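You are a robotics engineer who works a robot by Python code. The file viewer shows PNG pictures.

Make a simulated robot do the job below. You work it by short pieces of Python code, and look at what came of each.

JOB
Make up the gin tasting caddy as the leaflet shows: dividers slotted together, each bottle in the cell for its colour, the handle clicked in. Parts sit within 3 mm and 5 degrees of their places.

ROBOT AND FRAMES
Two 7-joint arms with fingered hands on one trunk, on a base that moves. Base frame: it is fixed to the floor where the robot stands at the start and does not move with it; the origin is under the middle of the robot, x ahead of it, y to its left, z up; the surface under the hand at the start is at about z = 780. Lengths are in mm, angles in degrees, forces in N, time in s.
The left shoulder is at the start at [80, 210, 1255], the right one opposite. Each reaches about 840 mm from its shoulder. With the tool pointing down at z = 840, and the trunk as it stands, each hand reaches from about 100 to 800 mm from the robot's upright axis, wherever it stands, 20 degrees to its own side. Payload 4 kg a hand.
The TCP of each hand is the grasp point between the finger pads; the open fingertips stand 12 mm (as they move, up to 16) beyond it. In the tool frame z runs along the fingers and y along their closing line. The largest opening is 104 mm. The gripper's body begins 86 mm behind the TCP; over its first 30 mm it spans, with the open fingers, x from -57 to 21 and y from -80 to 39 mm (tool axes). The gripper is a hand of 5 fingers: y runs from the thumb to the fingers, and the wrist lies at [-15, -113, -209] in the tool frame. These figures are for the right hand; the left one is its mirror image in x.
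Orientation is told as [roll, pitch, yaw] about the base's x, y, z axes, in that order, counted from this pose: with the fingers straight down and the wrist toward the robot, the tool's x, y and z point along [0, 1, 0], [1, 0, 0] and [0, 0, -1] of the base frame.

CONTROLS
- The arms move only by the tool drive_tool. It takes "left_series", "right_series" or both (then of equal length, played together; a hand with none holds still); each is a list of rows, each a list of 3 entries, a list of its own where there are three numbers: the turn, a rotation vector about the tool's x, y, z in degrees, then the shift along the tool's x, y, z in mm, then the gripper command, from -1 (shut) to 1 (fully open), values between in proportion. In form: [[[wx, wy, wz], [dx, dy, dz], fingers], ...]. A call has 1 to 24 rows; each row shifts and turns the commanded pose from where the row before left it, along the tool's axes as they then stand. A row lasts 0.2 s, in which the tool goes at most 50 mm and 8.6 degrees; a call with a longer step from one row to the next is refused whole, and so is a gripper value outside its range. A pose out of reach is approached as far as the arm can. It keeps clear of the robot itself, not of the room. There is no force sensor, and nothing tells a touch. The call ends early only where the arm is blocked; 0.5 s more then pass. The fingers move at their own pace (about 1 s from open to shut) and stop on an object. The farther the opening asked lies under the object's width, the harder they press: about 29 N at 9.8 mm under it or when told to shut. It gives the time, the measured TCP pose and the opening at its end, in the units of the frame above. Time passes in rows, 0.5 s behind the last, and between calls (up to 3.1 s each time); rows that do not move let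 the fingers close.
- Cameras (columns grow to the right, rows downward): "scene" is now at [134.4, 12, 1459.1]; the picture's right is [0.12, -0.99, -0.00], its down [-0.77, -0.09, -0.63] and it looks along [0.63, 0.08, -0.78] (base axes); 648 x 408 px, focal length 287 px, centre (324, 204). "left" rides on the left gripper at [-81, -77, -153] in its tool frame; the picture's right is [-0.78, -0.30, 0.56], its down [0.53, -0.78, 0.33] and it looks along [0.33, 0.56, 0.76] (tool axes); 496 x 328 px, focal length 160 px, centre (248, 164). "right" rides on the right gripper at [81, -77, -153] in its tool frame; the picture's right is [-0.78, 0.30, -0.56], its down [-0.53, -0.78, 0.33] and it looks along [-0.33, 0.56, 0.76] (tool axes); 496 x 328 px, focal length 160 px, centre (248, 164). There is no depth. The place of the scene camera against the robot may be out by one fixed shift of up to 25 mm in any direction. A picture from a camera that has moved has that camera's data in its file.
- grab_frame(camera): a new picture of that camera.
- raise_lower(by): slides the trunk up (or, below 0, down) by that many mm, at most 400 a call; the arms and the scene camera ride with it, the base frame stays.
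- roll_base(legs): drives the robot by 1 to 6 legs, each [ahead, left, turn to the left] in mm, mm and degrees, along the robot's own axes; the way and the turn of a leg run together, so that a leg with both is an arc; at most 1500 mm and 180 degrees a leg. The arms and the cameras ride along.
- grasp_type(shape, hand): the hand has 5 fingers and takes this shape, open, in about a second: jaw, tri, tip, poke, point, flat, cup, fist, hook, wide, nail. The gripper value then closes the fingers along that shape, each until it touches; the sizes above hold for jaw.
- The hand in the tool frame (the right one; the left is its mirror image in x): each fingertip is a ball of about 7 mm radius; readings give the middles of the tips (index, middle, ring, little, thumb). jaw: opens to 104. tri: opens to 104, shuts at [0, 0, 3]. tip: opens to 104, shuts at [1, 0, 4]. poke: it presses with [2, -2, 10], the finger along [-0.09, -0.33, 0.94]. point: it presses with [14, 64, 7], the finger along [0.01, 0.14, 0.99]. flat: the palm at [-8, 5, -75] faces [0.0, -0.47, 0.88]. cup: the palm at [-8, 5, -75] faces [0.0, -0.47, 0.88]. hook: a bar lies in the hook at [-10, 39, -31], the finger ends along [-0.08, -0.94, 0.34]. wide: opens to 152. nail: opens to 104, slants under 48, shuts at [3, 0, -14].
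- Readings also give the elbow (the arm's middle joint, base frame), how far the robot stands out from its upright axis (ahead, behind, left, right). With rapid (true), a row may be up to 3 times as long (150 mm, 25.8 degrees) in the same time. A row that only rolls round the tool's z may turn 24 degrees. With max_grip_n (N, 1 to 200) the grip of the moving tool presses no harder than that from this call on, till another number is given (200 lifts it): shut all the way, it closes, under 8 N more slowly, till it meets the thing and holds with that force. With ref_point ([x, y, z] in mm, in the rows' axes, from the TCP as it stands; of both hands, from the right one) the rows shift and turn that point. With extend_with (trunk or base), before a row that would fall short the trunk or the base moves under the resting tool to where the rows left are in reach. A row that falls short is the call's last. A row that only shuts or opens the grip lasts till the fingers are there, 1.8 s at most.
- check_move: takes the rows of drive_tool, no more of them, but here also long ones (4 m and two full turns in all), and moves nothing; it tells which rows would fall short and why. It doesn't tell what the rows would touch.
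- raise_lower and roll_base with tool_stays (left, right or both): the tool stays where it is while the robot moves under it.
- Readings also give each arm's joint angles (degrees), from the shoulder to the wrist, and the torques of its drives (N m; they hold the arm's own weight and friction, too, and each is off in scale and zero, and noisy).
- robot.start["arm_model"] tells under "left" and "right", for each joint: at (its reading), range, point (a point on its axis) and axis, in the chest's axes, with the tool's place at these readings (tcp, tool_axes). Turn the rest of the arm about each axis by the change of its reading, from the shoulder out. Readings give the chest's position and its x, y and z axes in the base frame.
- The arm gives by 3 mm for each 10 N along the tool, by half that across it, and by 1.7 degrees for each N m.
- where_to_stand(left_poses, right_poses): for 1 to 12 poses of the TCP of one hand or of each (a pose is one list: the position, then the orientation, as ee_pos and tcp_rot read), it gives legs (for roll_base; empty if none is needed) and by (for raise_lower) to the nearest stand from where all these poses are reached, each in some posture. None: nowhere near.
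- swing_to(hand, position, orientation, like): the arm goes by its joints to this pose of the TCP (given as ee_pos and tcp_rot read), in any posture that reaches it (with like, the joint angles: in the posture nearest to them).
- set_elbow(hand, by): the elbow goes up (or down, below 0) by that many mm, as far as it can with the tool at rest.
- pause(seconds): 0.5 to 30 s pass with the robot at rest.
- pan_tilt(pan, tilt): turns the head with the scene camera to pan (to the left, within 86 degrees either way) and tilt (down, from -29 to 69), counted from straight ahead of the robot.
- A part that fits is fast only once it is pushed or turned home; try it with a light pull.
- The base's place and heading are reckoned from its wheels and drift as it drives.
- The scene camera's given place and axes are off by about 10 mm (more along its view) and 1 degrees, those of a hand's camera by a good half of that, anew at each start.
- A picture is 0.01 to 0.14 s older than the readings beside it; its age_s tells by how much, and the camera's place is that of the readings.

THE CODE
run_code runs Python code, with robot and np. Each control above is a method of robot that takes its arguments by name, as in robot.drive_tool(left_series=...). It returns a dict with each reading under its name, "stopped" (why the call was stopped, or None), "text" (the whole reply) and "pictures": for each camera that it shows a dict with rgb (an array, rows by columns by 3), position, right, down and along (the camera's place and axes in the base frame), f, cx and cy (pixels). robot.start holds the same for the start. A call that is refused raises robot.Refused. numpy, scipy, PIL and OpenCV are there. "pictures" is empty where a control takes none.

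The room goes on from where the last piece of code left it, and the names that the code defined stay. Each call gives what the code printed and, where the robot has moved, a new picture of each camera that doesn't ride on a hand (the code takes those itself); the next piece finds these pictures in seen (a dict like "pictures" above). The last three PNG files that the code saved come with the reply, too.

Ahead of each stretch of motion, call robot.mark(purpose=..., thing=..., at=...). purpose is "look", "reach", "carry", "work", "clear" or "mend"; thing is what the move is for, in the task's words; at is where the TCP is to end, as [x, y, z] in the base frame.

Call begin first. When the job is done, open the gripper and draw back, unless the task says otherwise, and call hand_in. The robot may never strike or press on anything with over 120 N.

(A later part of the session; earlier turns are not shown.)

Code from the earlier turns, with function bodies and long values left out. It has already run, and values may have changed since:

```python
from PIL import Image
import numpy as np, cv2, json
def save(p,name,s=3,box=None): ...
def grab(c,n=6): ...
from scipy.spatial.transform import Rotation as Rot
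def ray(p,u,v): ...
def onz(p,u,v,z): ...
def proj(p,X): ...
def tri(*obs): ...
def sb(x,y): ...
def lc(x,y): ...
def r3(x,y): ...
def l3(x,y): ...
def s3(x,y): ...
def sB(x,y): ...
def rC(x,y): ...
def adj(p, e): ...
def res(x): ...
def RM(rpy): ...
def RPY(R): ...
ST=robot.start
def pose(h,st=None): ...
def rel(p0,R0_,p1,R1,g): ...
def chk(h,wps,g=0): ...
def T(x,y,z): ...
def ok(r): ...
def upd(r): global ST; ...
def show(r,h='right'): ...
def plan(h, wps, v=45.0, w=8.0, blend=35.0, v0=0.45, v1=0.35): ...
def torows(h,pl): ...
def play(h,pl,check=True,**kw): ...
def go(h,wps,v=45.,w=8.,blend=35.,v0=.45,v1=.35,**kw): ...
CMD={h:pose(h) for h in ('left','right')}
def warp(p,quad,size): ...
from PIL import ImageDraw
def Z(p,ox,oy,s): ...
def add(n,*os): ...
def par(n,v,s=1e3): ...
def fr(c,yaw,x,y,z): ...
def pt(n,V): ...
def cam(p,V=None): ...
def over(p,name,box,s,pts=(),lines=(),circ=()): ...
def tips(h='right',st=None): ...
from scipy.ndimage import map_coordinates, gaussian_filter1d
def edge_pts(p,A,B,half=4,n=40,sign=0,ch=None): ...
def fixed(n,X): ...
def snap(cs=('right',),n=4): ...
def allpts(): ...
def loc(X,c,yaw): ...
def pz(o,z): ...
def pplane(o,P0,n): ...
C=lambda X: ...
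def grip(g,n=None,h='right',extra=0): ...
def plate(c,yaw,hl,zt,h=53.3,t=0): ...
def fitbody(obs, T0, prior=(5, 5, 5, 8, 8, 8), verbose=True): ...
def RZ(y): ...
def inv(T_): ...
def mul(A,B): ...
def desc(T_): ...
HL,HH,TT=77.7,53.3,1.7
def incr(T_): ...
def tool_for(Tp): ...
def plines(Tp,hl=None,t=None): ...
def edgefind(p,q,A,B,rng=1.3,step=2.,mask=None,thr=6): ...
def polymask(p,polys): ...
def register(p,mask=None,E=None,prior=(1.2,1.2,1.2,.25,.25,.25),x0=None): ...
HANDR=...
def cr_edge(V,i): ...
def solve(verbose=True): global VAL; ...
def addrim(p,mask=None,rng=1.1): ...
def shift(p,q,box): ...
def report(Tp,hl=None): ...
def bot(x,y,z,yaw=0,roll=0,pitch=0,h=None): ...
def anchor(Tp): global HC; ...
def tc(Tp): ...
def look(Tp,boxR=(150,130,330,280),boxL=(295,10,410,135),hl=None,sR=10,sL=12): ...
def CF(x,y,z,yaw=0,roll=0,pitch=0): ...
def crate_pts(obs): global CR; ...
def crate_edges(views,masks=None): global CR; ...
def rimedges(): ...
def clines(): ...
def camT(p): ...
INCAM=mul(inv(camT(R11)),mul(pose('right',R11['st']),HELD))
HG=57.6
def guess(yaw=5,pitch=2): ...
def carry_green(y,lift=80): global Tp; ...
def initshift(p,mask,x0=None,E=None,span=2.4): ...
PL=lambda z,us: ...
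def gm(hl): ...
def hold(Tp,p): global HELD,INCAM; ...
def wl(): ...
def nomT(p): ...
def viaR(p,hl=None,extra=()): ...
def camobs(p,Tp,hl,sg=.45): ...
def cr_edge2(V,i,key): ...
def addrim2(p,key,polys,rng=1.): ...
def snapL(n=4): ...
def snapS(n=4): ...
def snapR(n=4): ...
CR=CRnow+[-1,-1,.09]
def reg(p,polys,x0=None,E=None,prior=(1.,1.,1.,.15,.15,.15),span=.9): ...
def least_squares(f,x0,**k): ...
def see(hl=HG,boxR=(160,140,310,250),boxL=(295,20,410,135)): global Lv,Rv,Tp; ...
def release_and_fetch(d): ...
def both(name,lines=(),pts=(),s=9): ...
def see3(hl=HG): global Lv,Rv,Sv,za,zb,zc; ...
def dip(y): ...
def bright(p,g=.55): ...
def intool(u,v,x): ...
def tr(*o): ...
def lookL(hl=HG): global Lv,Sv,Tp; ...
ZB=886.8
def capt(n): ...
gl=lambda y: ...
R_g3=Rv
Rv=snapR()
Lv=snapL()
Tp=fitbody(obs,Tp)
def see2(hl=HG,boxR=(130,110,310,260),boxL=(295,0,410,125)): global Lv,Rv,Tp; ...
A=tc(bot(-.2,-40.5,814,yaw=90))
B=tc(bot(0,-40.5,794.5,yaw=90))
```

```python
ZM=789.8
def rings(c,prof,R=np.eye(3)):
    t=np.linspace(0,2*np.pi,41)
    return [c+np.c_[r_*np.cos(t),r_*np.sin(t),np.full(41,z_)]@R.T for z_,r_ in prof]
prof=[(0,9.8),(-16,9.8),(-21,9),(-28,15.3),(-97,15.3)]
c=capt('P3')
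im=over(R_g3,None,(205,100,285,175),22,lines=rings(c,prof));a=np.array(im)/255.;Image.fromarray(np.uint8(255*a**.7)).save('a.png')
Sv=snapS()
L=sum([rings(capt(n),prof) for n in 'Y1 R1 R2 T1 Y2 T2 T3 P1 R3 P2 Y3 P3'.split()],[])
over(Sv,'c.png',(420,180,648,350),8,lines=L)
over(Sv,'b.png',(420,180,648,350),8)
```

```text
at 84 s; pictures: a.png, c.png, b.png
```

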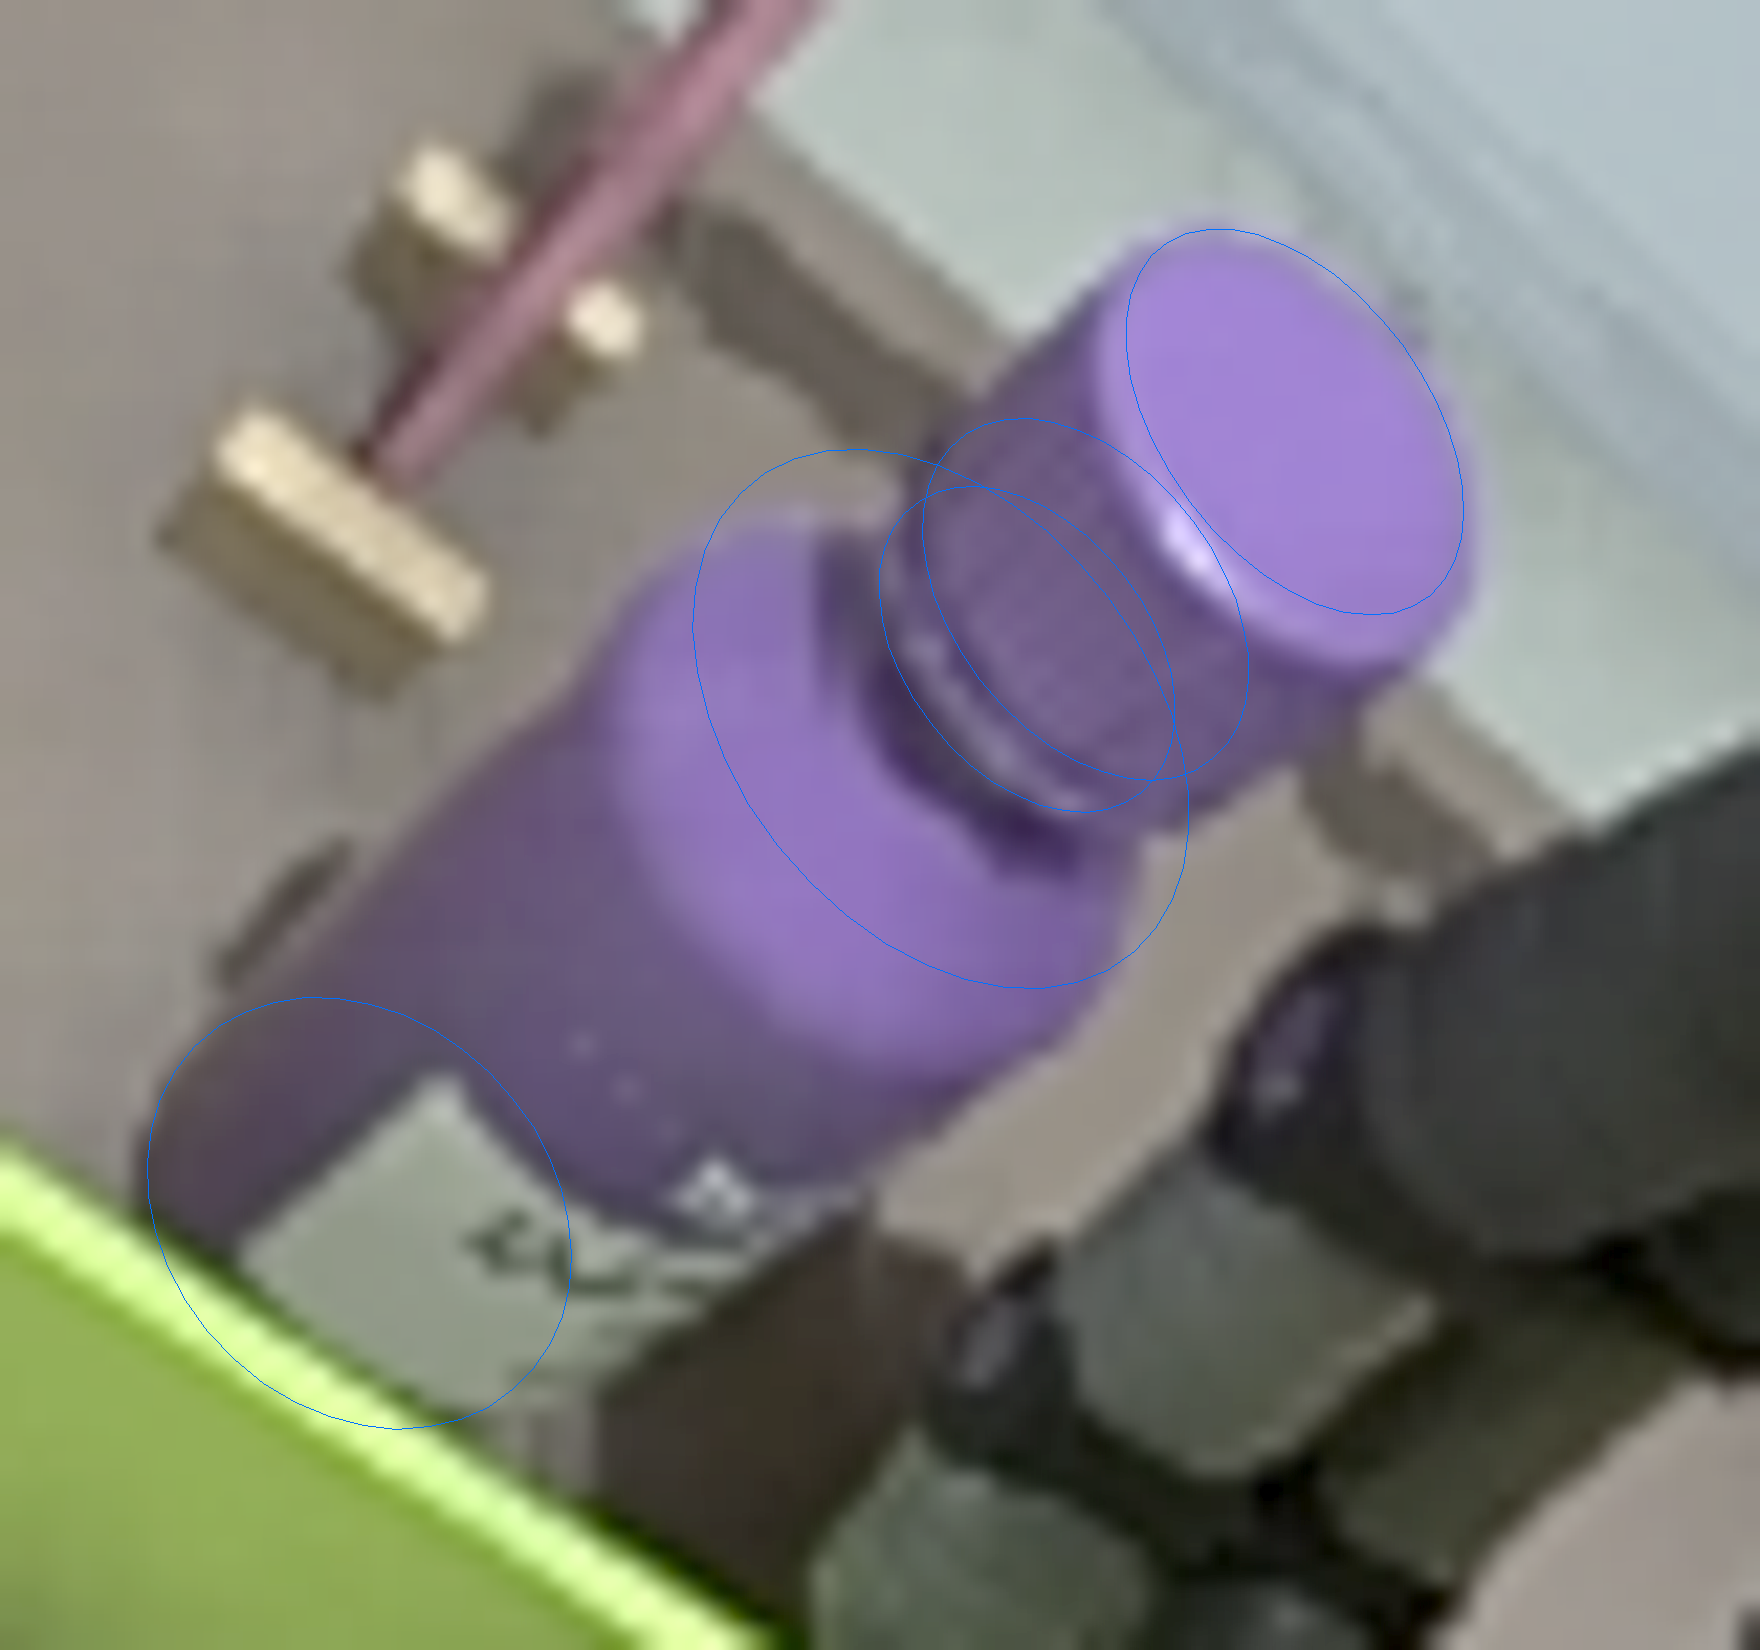

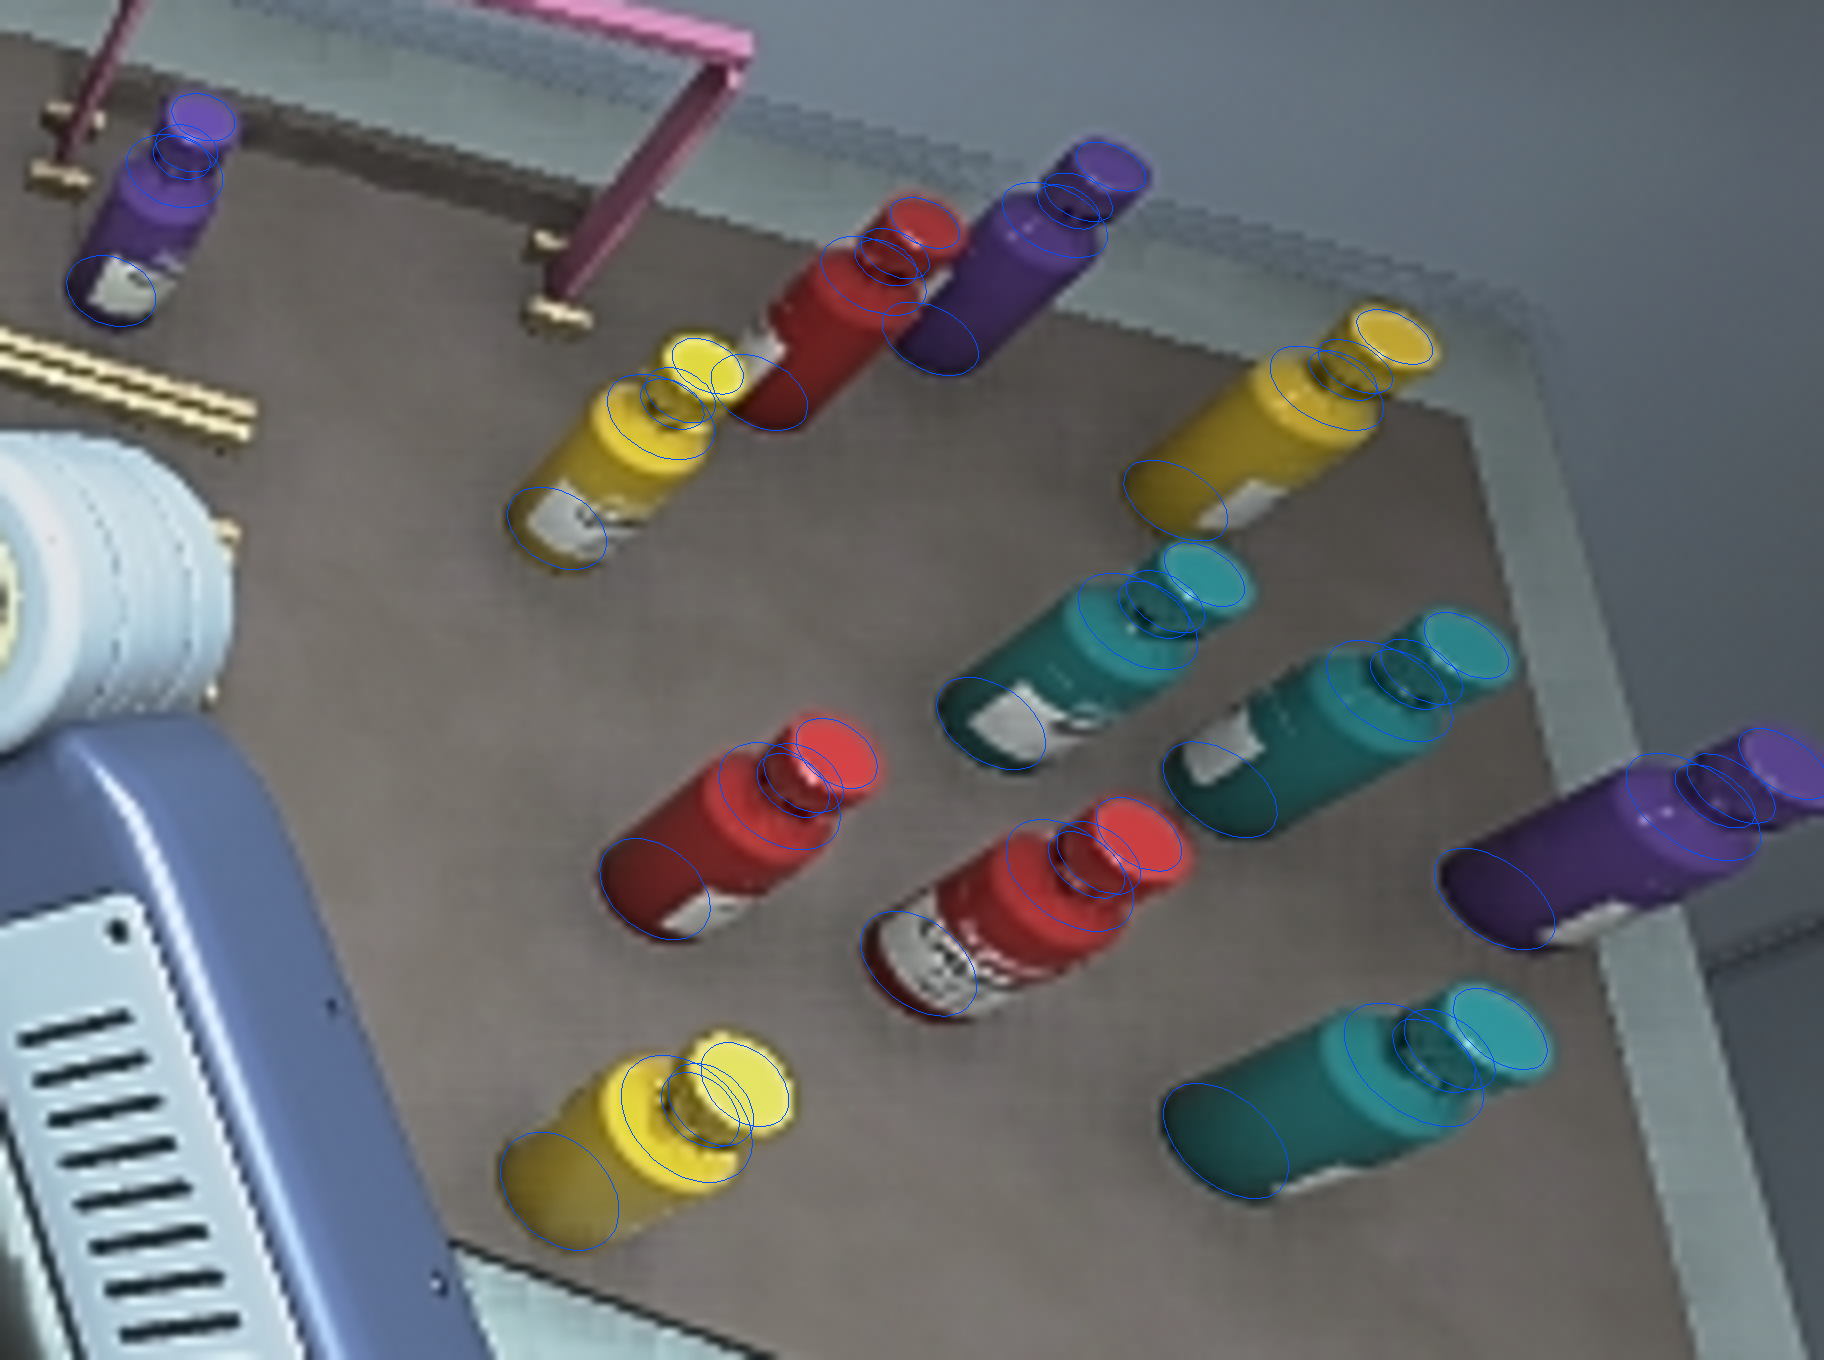

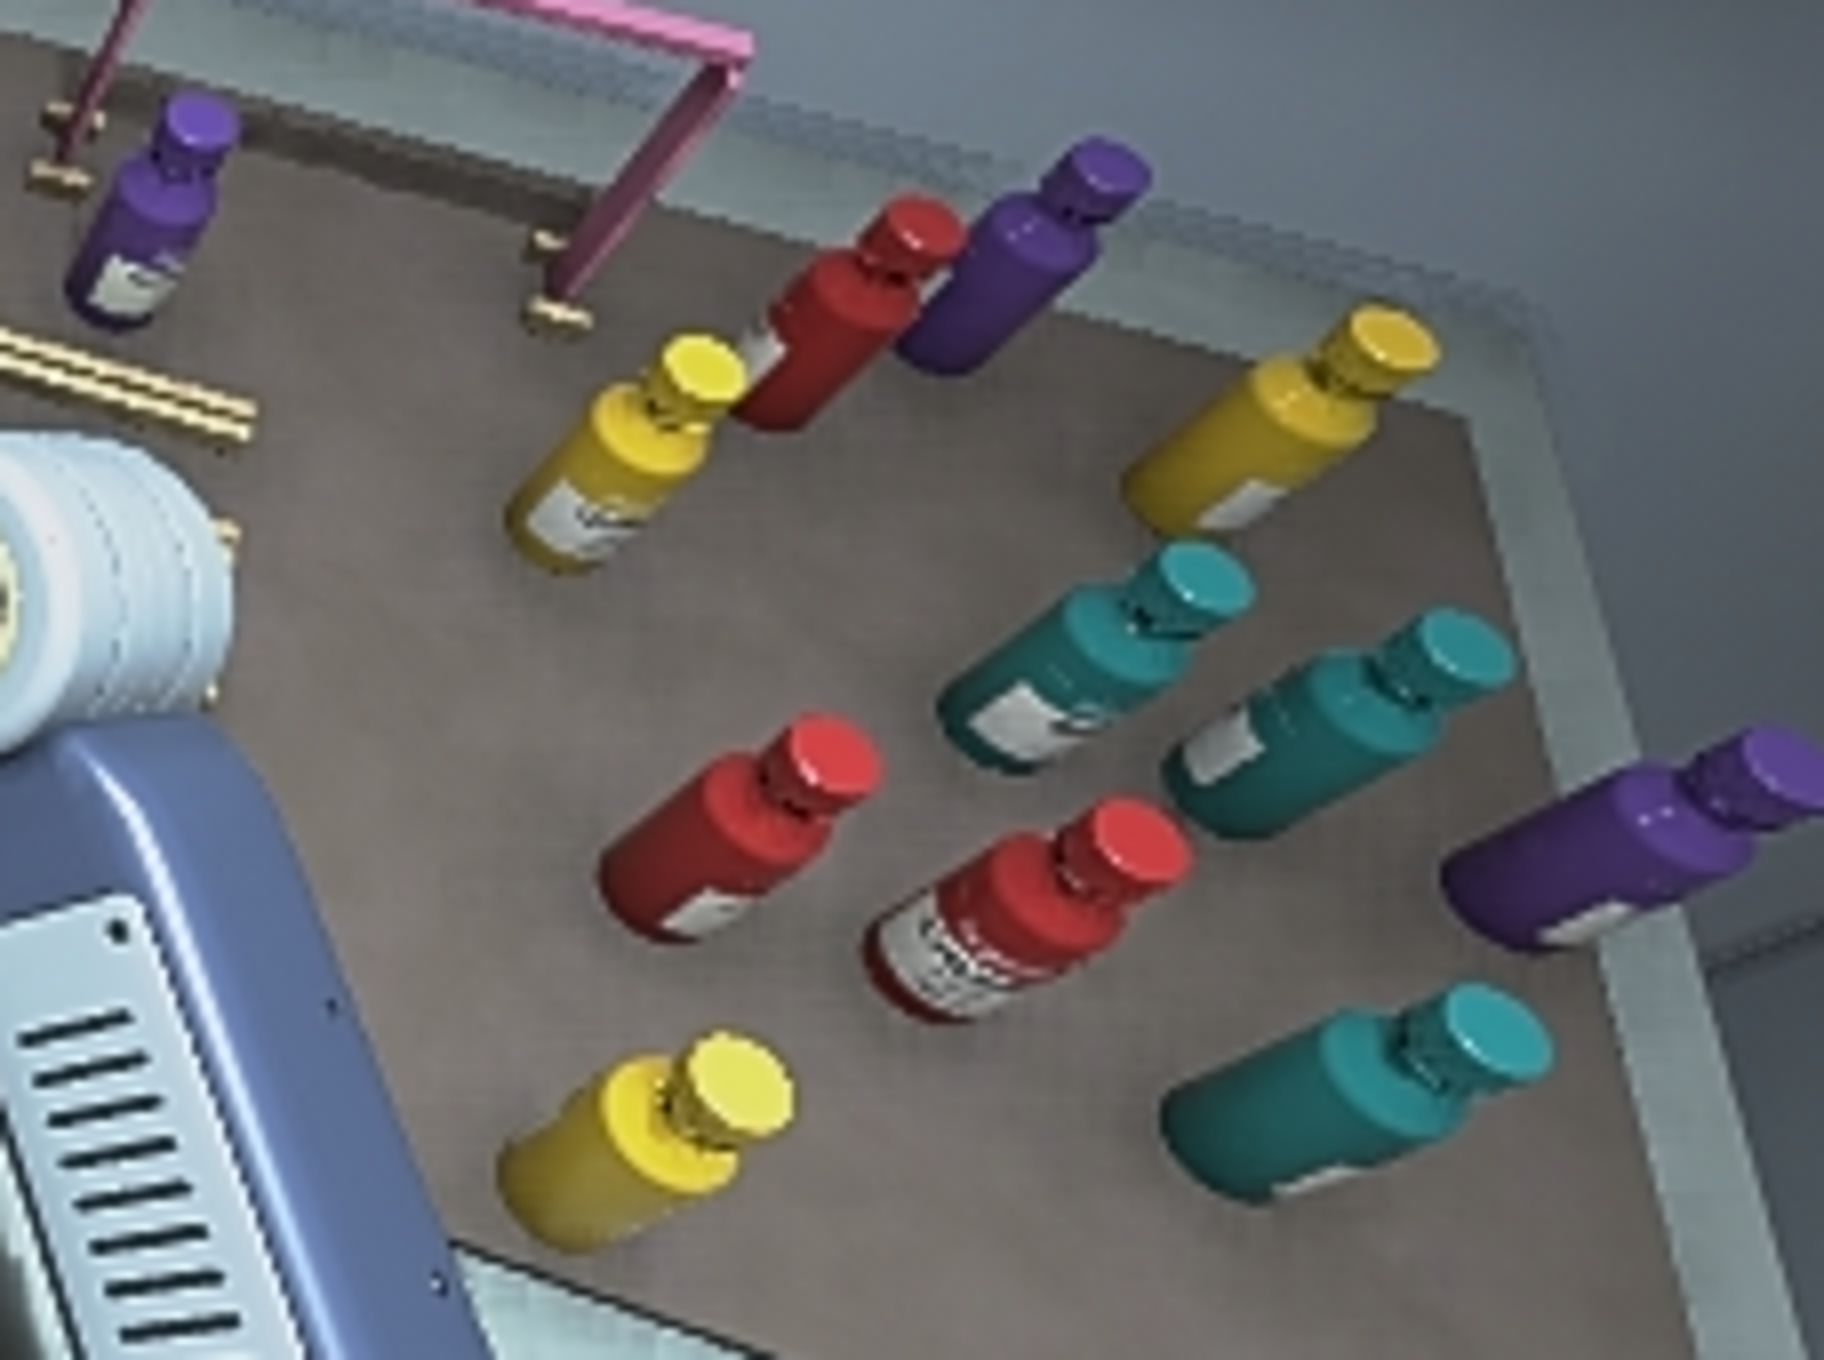

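```python
SH=dict(rc=11.,rb=15.5,H=96.5,hc=15.,hs=34.)
def bprof(S):
    o=[]  # z, r, normal angle (0 side, +90 up), part
    for a in np.radians(np.linspace(2,75,30)): o.append((-1.2+1.2*np.sin(a),S['rc']-1.2+1.2*np.cos(a),a,0))
    for z in np.linspace(-2.5,-S['hc']+2,6): o.append((z,S['rc'],0,1))
    for z in np.linspace(-S['hs']-3,-S['H']+4,22): o.append((z,S['rb'],0,2))
    for a in np.radians(np.linspace(-2,-80,40)): o.append((-S['H']+2+2*np.sin(a),S['rb']-2+2*np.cos(a),a,3))
    return np.array(o)
def solid(S): return [(0,S['rc']-1),(-1.2,S['rc']),(-S['hc'],S['rc']),(-S['hc']-.1,8.5),(-23,8.5),(-S['hs']+2,S['rb']-1),(-S['hs'],S['rb']),(-S['H']+2,S['rb']),(-S['H'],S['rb']-1.5)]
def axR(tl): return Rot.from_rotvec(np.radians([-tl[1],tl[0],0])).as_matrix()   # the top leans by tl toward x, y
def silh(q,c,R,S,shape,k=4):
    m=np.zeros((shape[0]*k,shape[1]*k),np.uint8);U=[proj(q,x)*k for x in rings(c,solid(S),R)]
    for a,b in zip(U[:-1],U[1:]): cv2.fillConvexPoly(m,cv2.convexHull(np.int32(np.round(np.vstack([a,b])-.5))),1)
    return m
def contour(q,c,R,S):
    C=R.T@(q['position']-c);rho=np.hypot(C[0],C[1]);ph=np.arctan2(C[1],C[0]);P=bprof(S);I=[];TH=[]
    for i,(z,r_,a,_) in enumerate(P):
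        cs=(r_-np.tan(a)*(C[2]-z))/rho
        if abs(cs)<1: I+=[i,i];TH+=[ph+np.arccos(cs),ph-np.arccos(cs)]
    return np.array(I),np.array(TH)
def cpts(c,R,S,I,TH,dn=0):
    P=bprof(S)[I];r_=P[:,1]+dn*np.cos(P[:,2]);return c+np.c_[r_*np.cos(TH),r_*np.sin(TH),P[:,0]+dn*np.sin(P[:,2])]@R.T
HUE=dict(R=0,Y=52,T=180,P=265)
def isb(col,k):
    h=cv2.cvtColor(np.float32(col/255.)[None],cv2.COLOR_RGB2HSV)[0];d=np.abs((h[:,0]-HUE[k]+180)%360-180)
    return (d<dict(R=14,Y=13,T=18,P=25)[k])&(h[:,1]>dict(R=.5,Y=.55,T=.45,P=.27)[k])&(h[:,2]>.08)
def bedges(p,c,R,S,k,rng=2.,mask=None,others=()):
    q=cam(p);img=p['rgb'].astype(np.float32);I,TH=contour(q,c,R,S);U=proj(q,cpts(c,R,S,I,TH));N=proj(q,cpts(c,R,S,I,TH,.2))-U;N/=np.linalg.norm(N,axis=1)[:,None]
    m=silh(q,c,R,S,img.shape)
    for o in others: m|=silh(q,o,np.eye(3),S,img.shape)
    keep=[];M=[];s=np.arange(-rng,rng+.01,.1)
    for j,(u,n) in enumerate(zip(U,N)):
        if not(5<u[0]<img.shape[1]-5 and 5<u[1]<img.shape[0]-5): continue
        if any(m[int((u[1]+t*n[1])*4),int((u[0]+t*n[0])*4)] for t in(.8,1.8)): continue
        if mask is not None and mask[int(u[1]),int(u[0])]: continue
        sm=lambda s_:np.stack([map_coordinates(img[...,ch],[u[1]+s_*n[1]-.5,u[0]+s_*n[0]-.5],order=1) for ch in range(3)],1)
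        g=np.linalg.norm(sm(s+.6)-sm(s-.6),axis=1);a,b=sm(s-1.5),sm(s+1.5);good=isb(a,k)&~isb(b,k)
        if not good.any(): continue
        i=np.argmax(g*good)
        if i in(0,len(s)-1) or g[i]<10: continue
        ss=s[i]+np.arange(-1.5,1.51,.1);v=(sm(ss)-b[i])@(a[i]-b[i])/((a[i]-b[i])@(a[i]-b[i]))
        keep.append(j);M.append(u+n*(ss[0]-.05+.1*np.clip(v,0,1).sum()))
    return I[keep],TH[keep],N[keep],np.array(M).reshape(-1,2)
names='Y1 R1 R2 T1 Y2 T2 T3 P1 R3 P2 Y3 P3'.split()
BP={n:capt(n) for n in names}
views=[(Sv,names),(R_g3,['P3'])]
zt=ZB
for it in range(3):
    D=[(p,n,bedges(p,BP[n],np.eye(3),SH,n[0],2 if it==0 else 1.3,others=[BP[o] for o in ns if o!=n])) for p,ns in views for n in ns]
    def f(x):
        S=dict(SH,rc=x[0],rb=x[1],H=x[2]);r=[]
        for p,n,(I,TH,N,M) in D:
            i=names.index(n);c=np.r_[x[4+2*i:6+2*i],x[3]];r.append(((proj(cam(p),cpts(c,np.eye(3),S,I,TH))-M)*N).sum(1)/.3)
        return np.concatenate(r)
    s=least_squares(f,np.r_[SH['rc'],SH['rb'],SH['H'],zt,np.concatenate([BP[n][:2] for n in names])],loss='soft_l1');x=s.x
    SH.update(rc=x[0],rb=x[1],H=x[2]);zt=x[3];BP={n:np.r_[x[4+2*i:6+2*i],zt] for i,n in enumerate(names)}
    print(x[:4].round(2).tolist(),np.median(np.abs(s.fun))*.3,[len(d[2][0]) for d in D])
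print({n:(BP[n][:2]-VAL[n][:2]).round(1).tolist() for n in names}, np.sqrt(np.diag(np.linalg.inv(s.jac.T@s.jac)))[:6])
im=over(R_g3,None,(205,100,285,175),18,lines=rings(BP['P3'],solid(SH)));d=ImageDraw.Draw(im)
for u in D[-1][2][3]: x_,y_=(u-[205,100])*18;d.ellipse([x_-3,y_-3,x_+3,y_+3],fill=(255,255,0))
im.save('a.png')
```

```text
[11.03, 15.77, 99.66, 887.56] 0.15063497854799554 [84, 102, 79, 121, 63, 95, 115, 109, 83, 105, 113, 107, 83]
[11.03, 15.97, 99.54, 887.69] 0.10134082831646934 [70, 98, 79, 111, 60, 88, 117, 101, 80, 105, 106, 102, 76]
[11.03, 15.98, 99.56, 887.72] 0.09958002653678341 [68, 98, 79, 110, 60, 87, 116, 99, 80, 105, 107, 103, 75]
{'Y1': [-0.3, 0.6], 'R1': [-1.2, 0.1], 'R2': [-1.5, -0.9], 'T1': [-0.9, 0.3], 'Y2': [-0.7, 0.2], 'T2': [-0.6, -0.8], 'T3': [-0.6, -0.2], 'P1': [0.3, -2.3], 'R3': [-0.4, -0.6], 'P2': [0.2, -0.5], 'Y3': [-1.3, 0.2], 'P3': [-2.0, -0.5]} [0.  0.  0.2 0.4 0.3 0.2]
at 84 s; pictures: a.png
```

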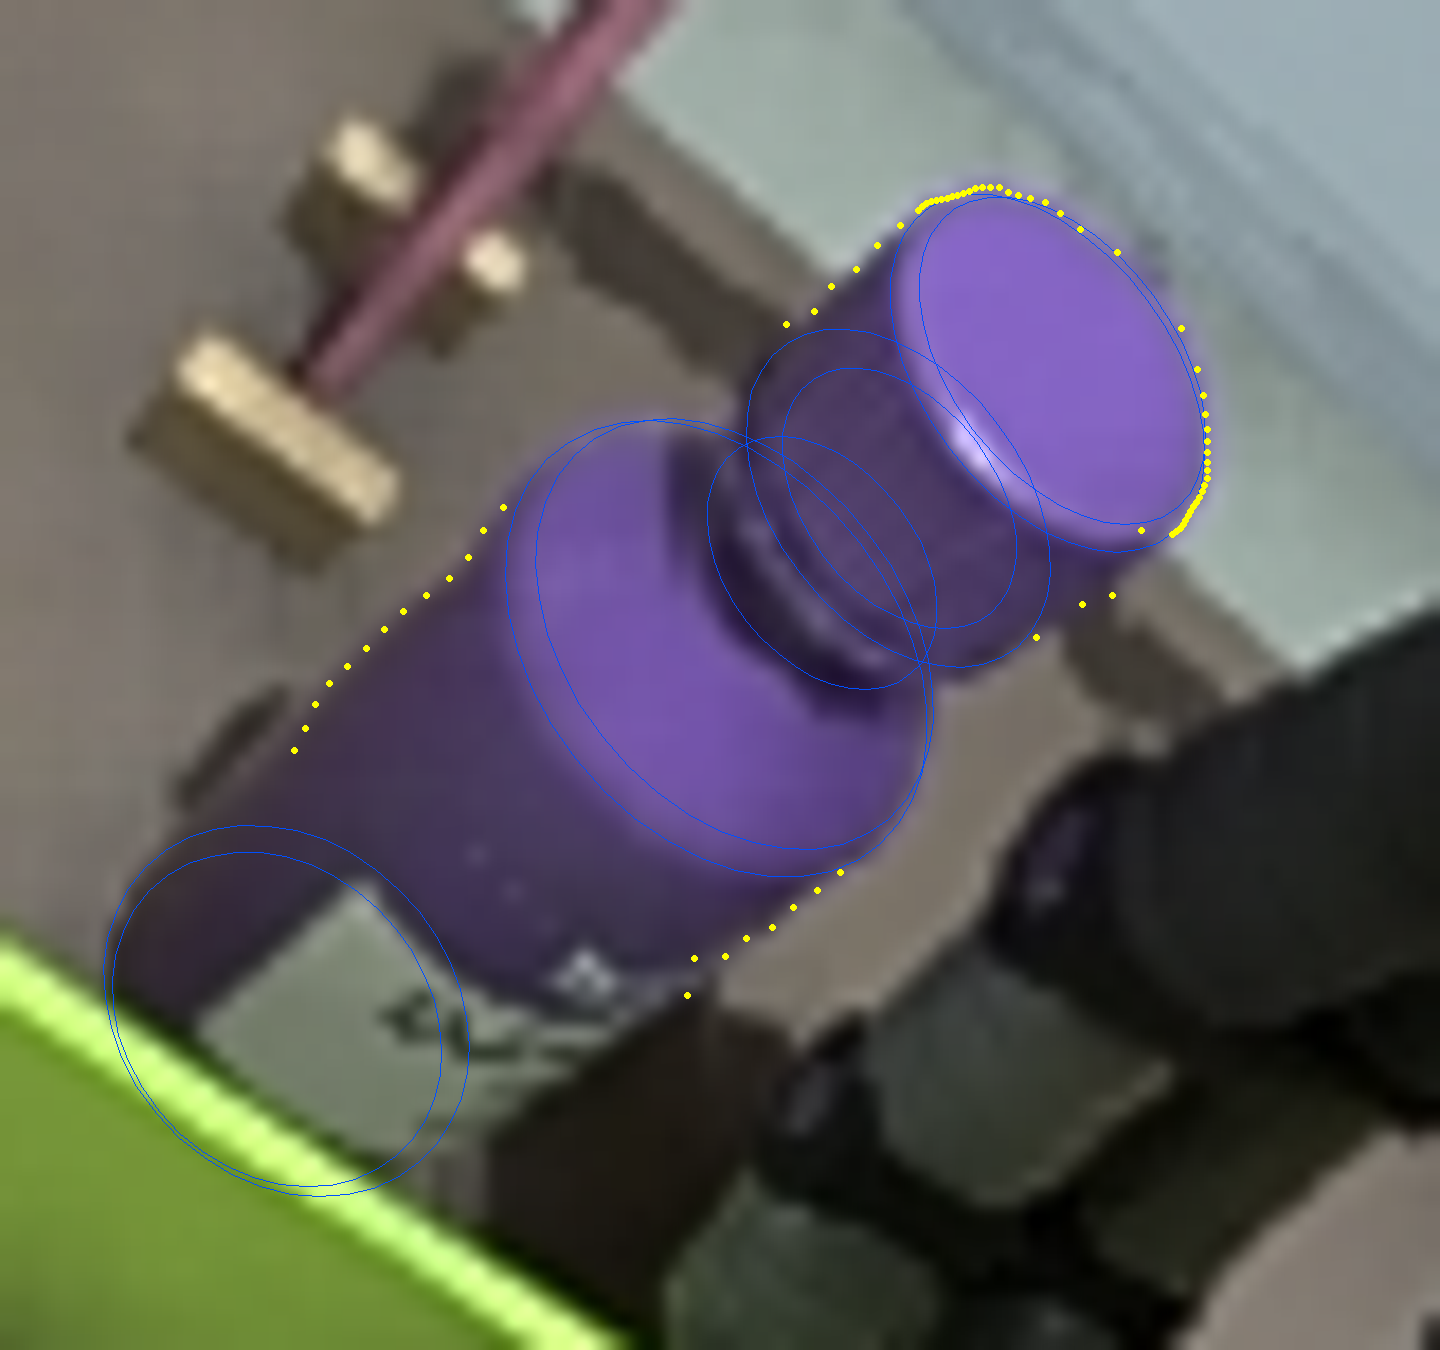

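```python
def test(ps):
    rows=torows('right',[(np.array(p,float),R,-1) for p,R in ps]);return ok(robot.check_move(right_series=rows))
up0=(CMD['right'][0]+[0,0,80],CMD['right'][1])
for n in names:
    res=[]
    for yaw in (-60,-45,-30,-15,0,15,30,45,60,72,90,105):
        R=RM([0,0,yaw]);c=BP[n]
        res.append('%d'%yaw if test([up0,(np.r_[c[:2],930],R),(np.r_[c[:2],883],R),(np.r_[c[:2],1005],R)]) else '-')
    print(n,res)
R=RM([0,0,72.4])
print([[test([up0,(CF(x,y,1010)[0],R),(CF(x,y,886)[0],R)]) for y in(-60,-20,20,60)] for x in(40,0,-40)])
print(robot.start['arm_model']['right'])
```

```text
Y1 ['-60', '-45', '-30', '-15', '0', '15', '30', '45', '60', '72', '90', '105']
R1 ['-60', '-45', '-30', '-15', '0', '15', '30', '45', '60', '72', '90', '105']
R2 ['-60', '-45', '-30', '-15', '0', '15', '30', '45', '60', '72', '90', '105']
T1 ['-60', '-45', '-30', '-15', '0', '15', '30', '45', '60', '72', '90', '105']
Y2 ['-60', '-45', '-30', '-15', '0', '15', '30', '45', '60', '72', '90', '105']
T2 ['-60', '-45', '-30', '-15', '0', '15', '30', '45', '60', '72', '90', '105']
T3 ['-60', '-45', '-30', '-15', '0', '15', '30', '45', '60', '72', '-', '-']
P1 ['-60', '-45', '-30', '-15', '0', '15', '30', '45', '60', '-', '-', '-']
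R3 ['-60', '-45', '-30', '-15', '0', '15', '30', '45', '60', '72', '-', '-']
P2 ['-60', '-45', '-30', '-15', '0', '15', '30', '-', '-', '-', '-', '-']
Y3 ['-60', '-45', '-30', '-15', '0', '15', '30', '-', '-', '-', '-', '-']
P3 ['-60', '-45', '-30', '-15', '0', '15', '30', '45', '60', '72', '90', '105']
[[True, True, True, True], [True, True, True, True], [True, True, True, True]]
{'at': [9.54, 37.3, 1.47, 99.68, 5.85, -100.39, -8.02], 'range': [[-107.0, 107.0], [-66.0, 124.0], [-147.0, 147.0], [2.0, 147.0], [-164.0, 164.0], [-115.0, 115.0], [-172.0, 172.0]], 'point': [[76.8, -209.8, 70.3], [76.9, -209.9, 0.3], [130.9, -218.9, -71.2], [241.2, -236.9, -250.1], [290.8, -247.6, -166.1], [426.8, -275.7, -16.7], [469.1, -275.7, -72.4]], 'axis': [[0.0024, -0.0001, -1.0], [-0.1657, -0.9862, -0.0003], [0.5995, -0.1005, -0.794], [-0.1858, -0.9825, -0.0159], [0.6666, -0.1379, 0.7326], [-0.1112, -0.9901, -0.0851], [0.6048, 0.0005, -0.7964]], 'slides': [False, False, False, False, False, False, False], 'tcp': [541.0, -260.6, -225.5], 'tool_axes': [[0.0001, 1.0, 0.0008], [1.0, -0.0001, 0.0038], [0.0038, 0.0008, -1.0]]}
at 84 s; pictures: scene
```

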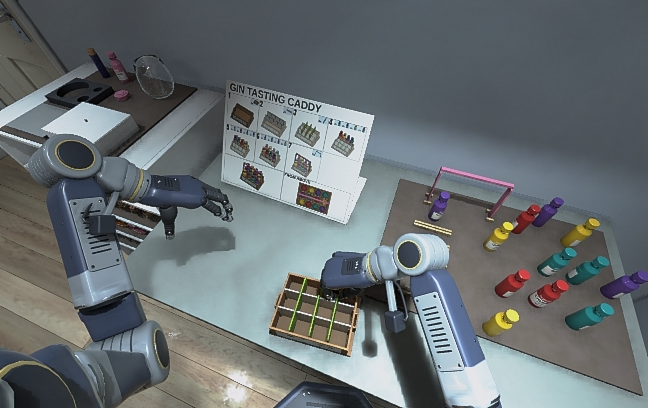

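```python
GO=-0.27;ZP=882.5;PY=55.
def fetch(n,yaw,what,gopen,rise,ztrav=935):
    global Rv
    robot.mark(purpose='clear',thing=what,at=list(map(float,CMD['right'][0]+[0,0,rise])))
    grip(gopen)
    g_=np.r_[BP[n][:2],ZP];R=RM([0,0,yaw])
    robot.mark(purpose='reach',thing=COL[n[0]]+' bottle',at=list(map(float,g_)))
    go('right',[(CMD['right'][0]+[0,0,rise*.5],None,None,20),(CMD['right'][0]+[0,0,rise],None,None,30),(np.r_[g_[:2],ztrav],R,GO),(g_,R,None,20)],blend=22,w=8.3)
    Rv=snapR()
COL=dict(R='red',Y='yellow',T='teal',P='purple')
def bfit(views,c0,tl0,k,prior=(3,3,3,3,3),rngs=(3,2,1.3),masks=None,others=()):
    x0=np.r_[c0,tl0];x=x0.copy();masks=masks or [None]*len(views);qs=[cam(p) for p in views]
    for rng in rngs:
        D=[bedges(p,x[:3],axR(x[3:]),SH,k,rng,mask=m,others=others) for p,m in zip(views,masks)]
        def f(x): return np.r_[np.concatenate([((proj(q,cpts(x[:3],axR(x[3:]),SH,I,TH))-M)*N).sum(1)/.4 if len(I) else [] for q,(I,TH,N,M) in zip(qs,D)]),2*(x-x0)/np.array(prior)]
        s=least_squares(f,x,loss='soft_l1');x=s.x
    print('fit n',[len(d[0]) for d in D],'med px %.2f'%(np.median(np.abs(s.fun[:-5]))*.4),'sd',np.sqrt(np.diag(np.linalg.inv(s.jac.T@s.jac))).round(2).tolist())
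    return x[:3],axR(x[3:]),D
def bover(p,box,s,c,R,d=None,lines=(),circ=()):
    im=over(p,None,box,s,lines=rings(c,[solid(SH)[i] for i in(1,2,6,7)],R)+list(lines),circ=circ);dr=ImageDraw.Draw(im)
    if d is not None:
        for u in d[3]: x_,y_=(u-box[:2])*s;dr.ellipse([x_-1.5,y_-1.5,x_+1.5,y_+1.5],fill=(255,0,255))
    return im
def intoolp(X): p,R=pose('right');return R.T@(X-p)
fetch('T1',25,'cross divider',-0.72,55)
c,Rb,D=bfit([Rv],BP['T1'],[0,0],'T',prior=(3,3,.3,.01,.01));print(c-BP['T1'],'cap in tool',intoolp(c),ST['right_fingertips'])
bover(Rv,(170,130,320,270),10,c,Rb,D[0],circ=[(t,7) for t in tips()]).save('a.png')
Lv=snapL();Sv=snapS();both('b.png',gl(-.4)+gl(39.6)+gl(-40.4))
```

```text
t 85.1 stopped None | pos [515.7, 201.6, 840.5] rot [-0.4, -3.2, 111.6] open 15.9 | cmd [515.3 202.7 838.1] [ -0.4  -2.9 111.6] | q [-4.6, 5.1, -14.1, 98.6, 37.6, -85.7, -63.7] chest z 1254.1
[[9.2, 14.4, 4.3], [-8.2, 15.1, 4.3], [-25.5, -6.5, -56.4], [-35.9, -7.7, -62.8], [0.5, -14.9, 3.5]]
t 89.3 stopped None | pos [754.5, -263.5, 879.8] rot [0.3, -0.1, 25.0] open 38.8 | cmd [ 755.1 -263.4  882.5] [ 0.  0. 25.] | q [42.6, 23.1, 25.9, 88.9, 24.2, -93.8, -61.7] chest z 1253.5
fit n [66] med px 0.24 sd [0.25, 0.12, 0.15, 0.0, 0.0]
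[ 0.8 -0.8 -0. ] cap in tool [-1.2  1.  -7.9] [[8.5, 26.4, 4.3], [-8.7, 26.0, 4.2], [-25.5, -6.5, -56.4], [-36.2, -8.1, -61.7], [-0.3, -27.0, 2.6]]
at 89 s; pictures: scene, a.png, b.png
```

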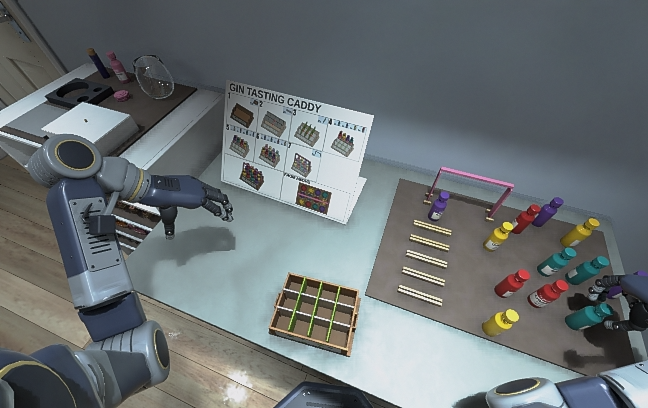

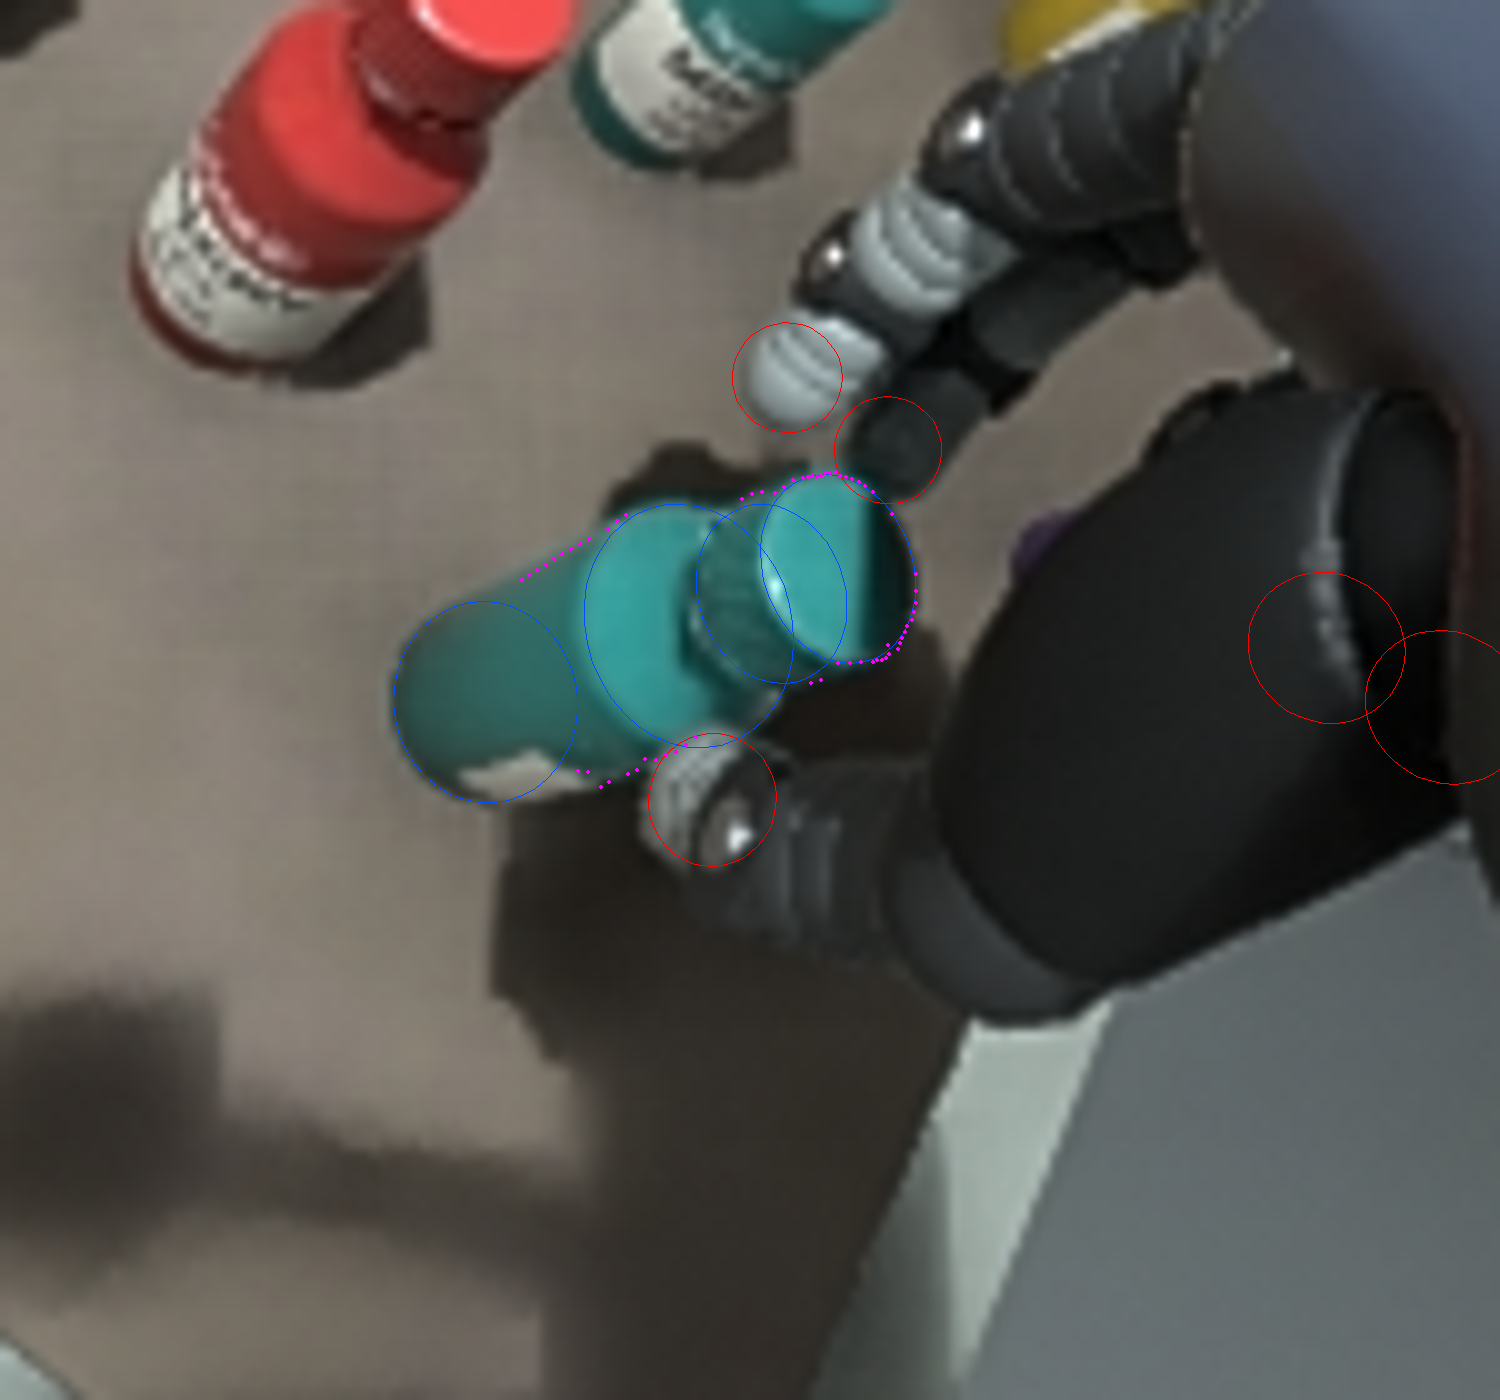

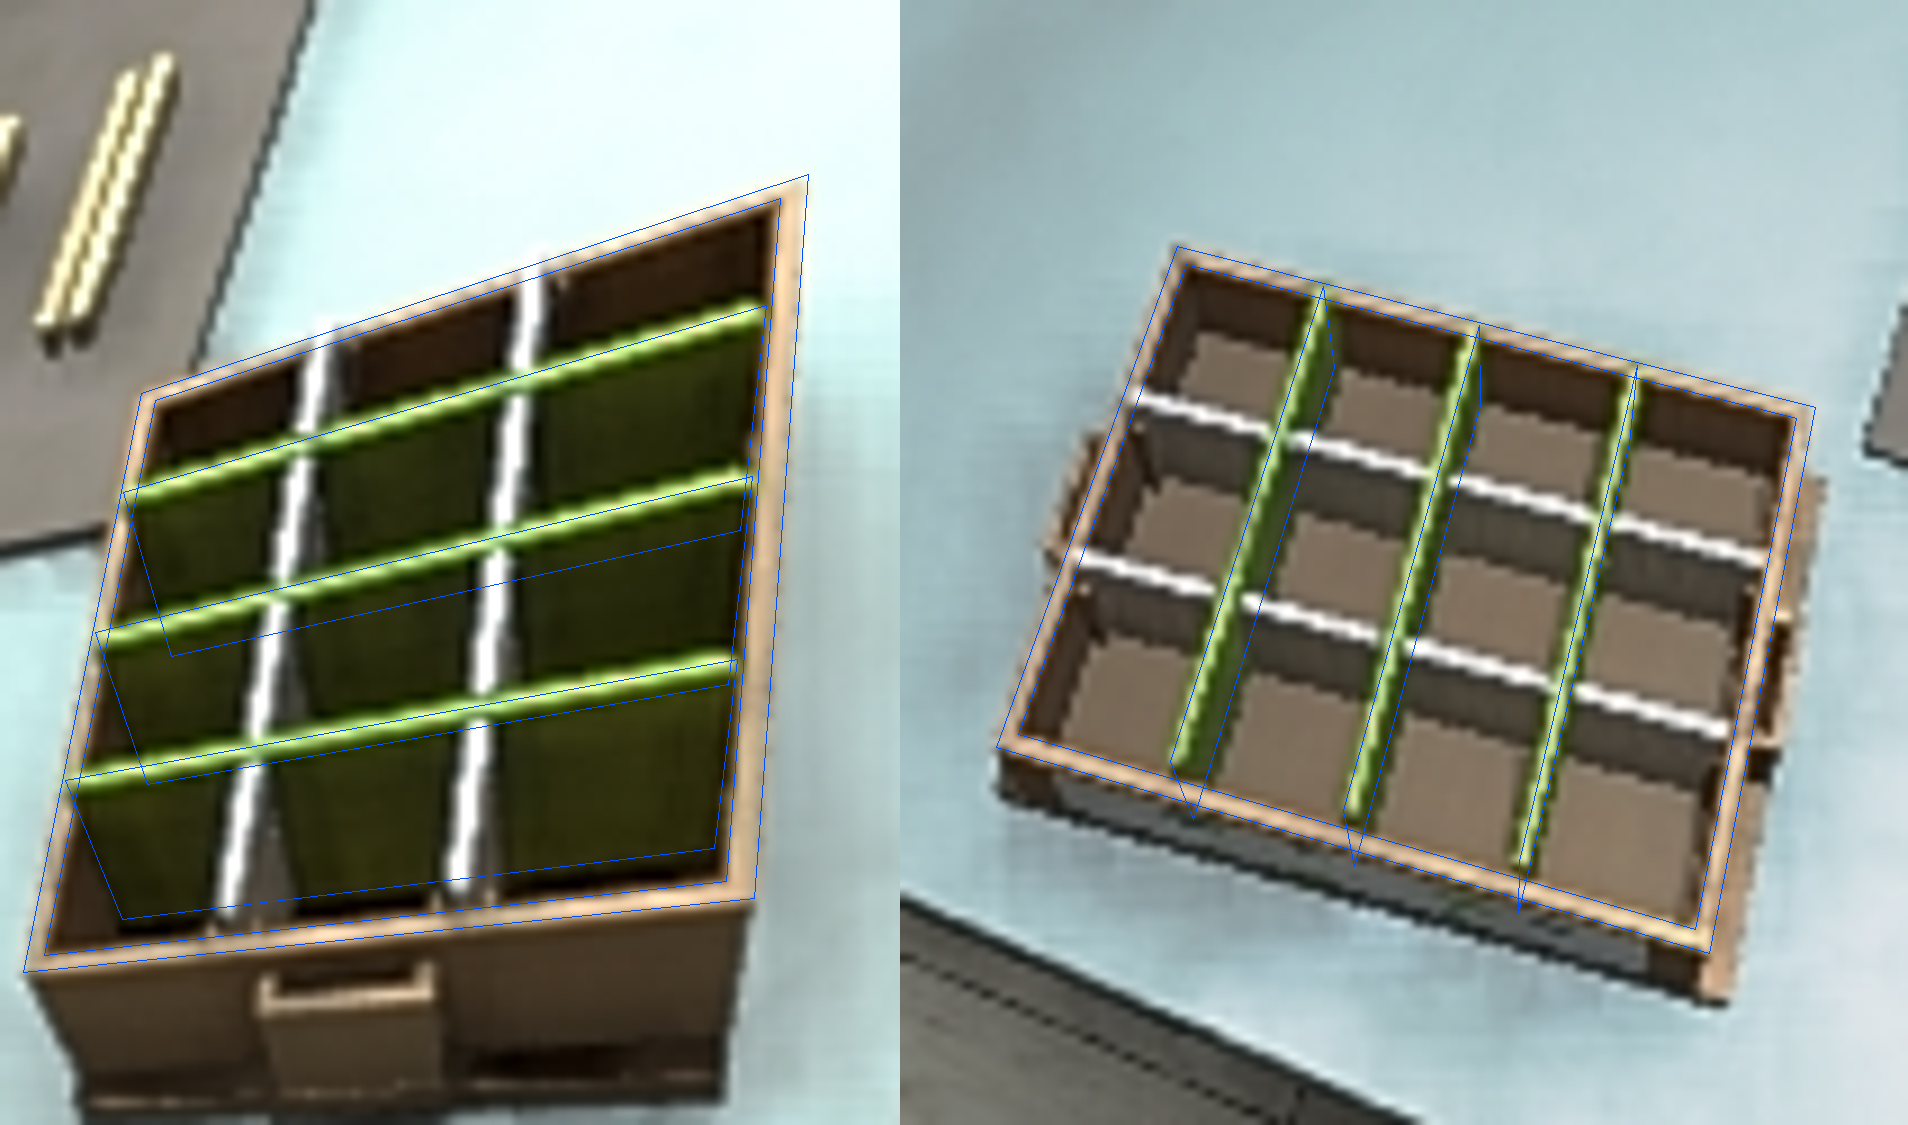

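```python
c,Rb,D=bfit([Rv],BP['T1'],[0,0],'T',prior=(5,5,5,.01,.01));print(c-BP['T1'],'cap in tool',intoolp(c))
r=grip(-1,8);Rv=snapR()
c,Rb,D=bfit([Rv],c,[0,0],'T',prior=(3,3,.3,3,3));print(c-BP['T1'],'cap in tool',intoolp(c),'lean',np.degrees(Rb[:2,2]))
bover(Rv,(170,130,320,270),10,c,Rb,D[0],circ=[(t,7) for t in tips()]).save('a.png')
```

```text
fit n [69] med px 0.28 sd [0.83, 0.28, 0.94, 0.0, 0.01]
[ 1.5 -1.  -0.8] cap in tool [-1.7  1.5 -7.2]
t 90.8 stopped None | pos [754.5, -263.6, 880.3] rot [0.3, 0.0, 25.0] open 14.9 | cmd [ 755.1 -263.4  882.5] [ 0.  0. 25.] | q [42.6, 23.1, 25.9, 88.9, 24.1, -93.9, -61.7] chest z 1253.5
[[9.2, 11.5, 4.0], [-9.1, 11.8, 4.3], [-25.5, -6.5, -56.4], [-36.2, -8.1, -61.7], [-0.3, -20.3, 2.7]]
fit n [59] med px 0.29 sd [0.36, 0.23, 0.15, 0.48, 0.23]
[-3.  -1.8 -0.8] cap in tool [-0.4 -2.8 -6.6] lean [-15.1   2.8]
at 91 s; pictures: scene, a.png
```

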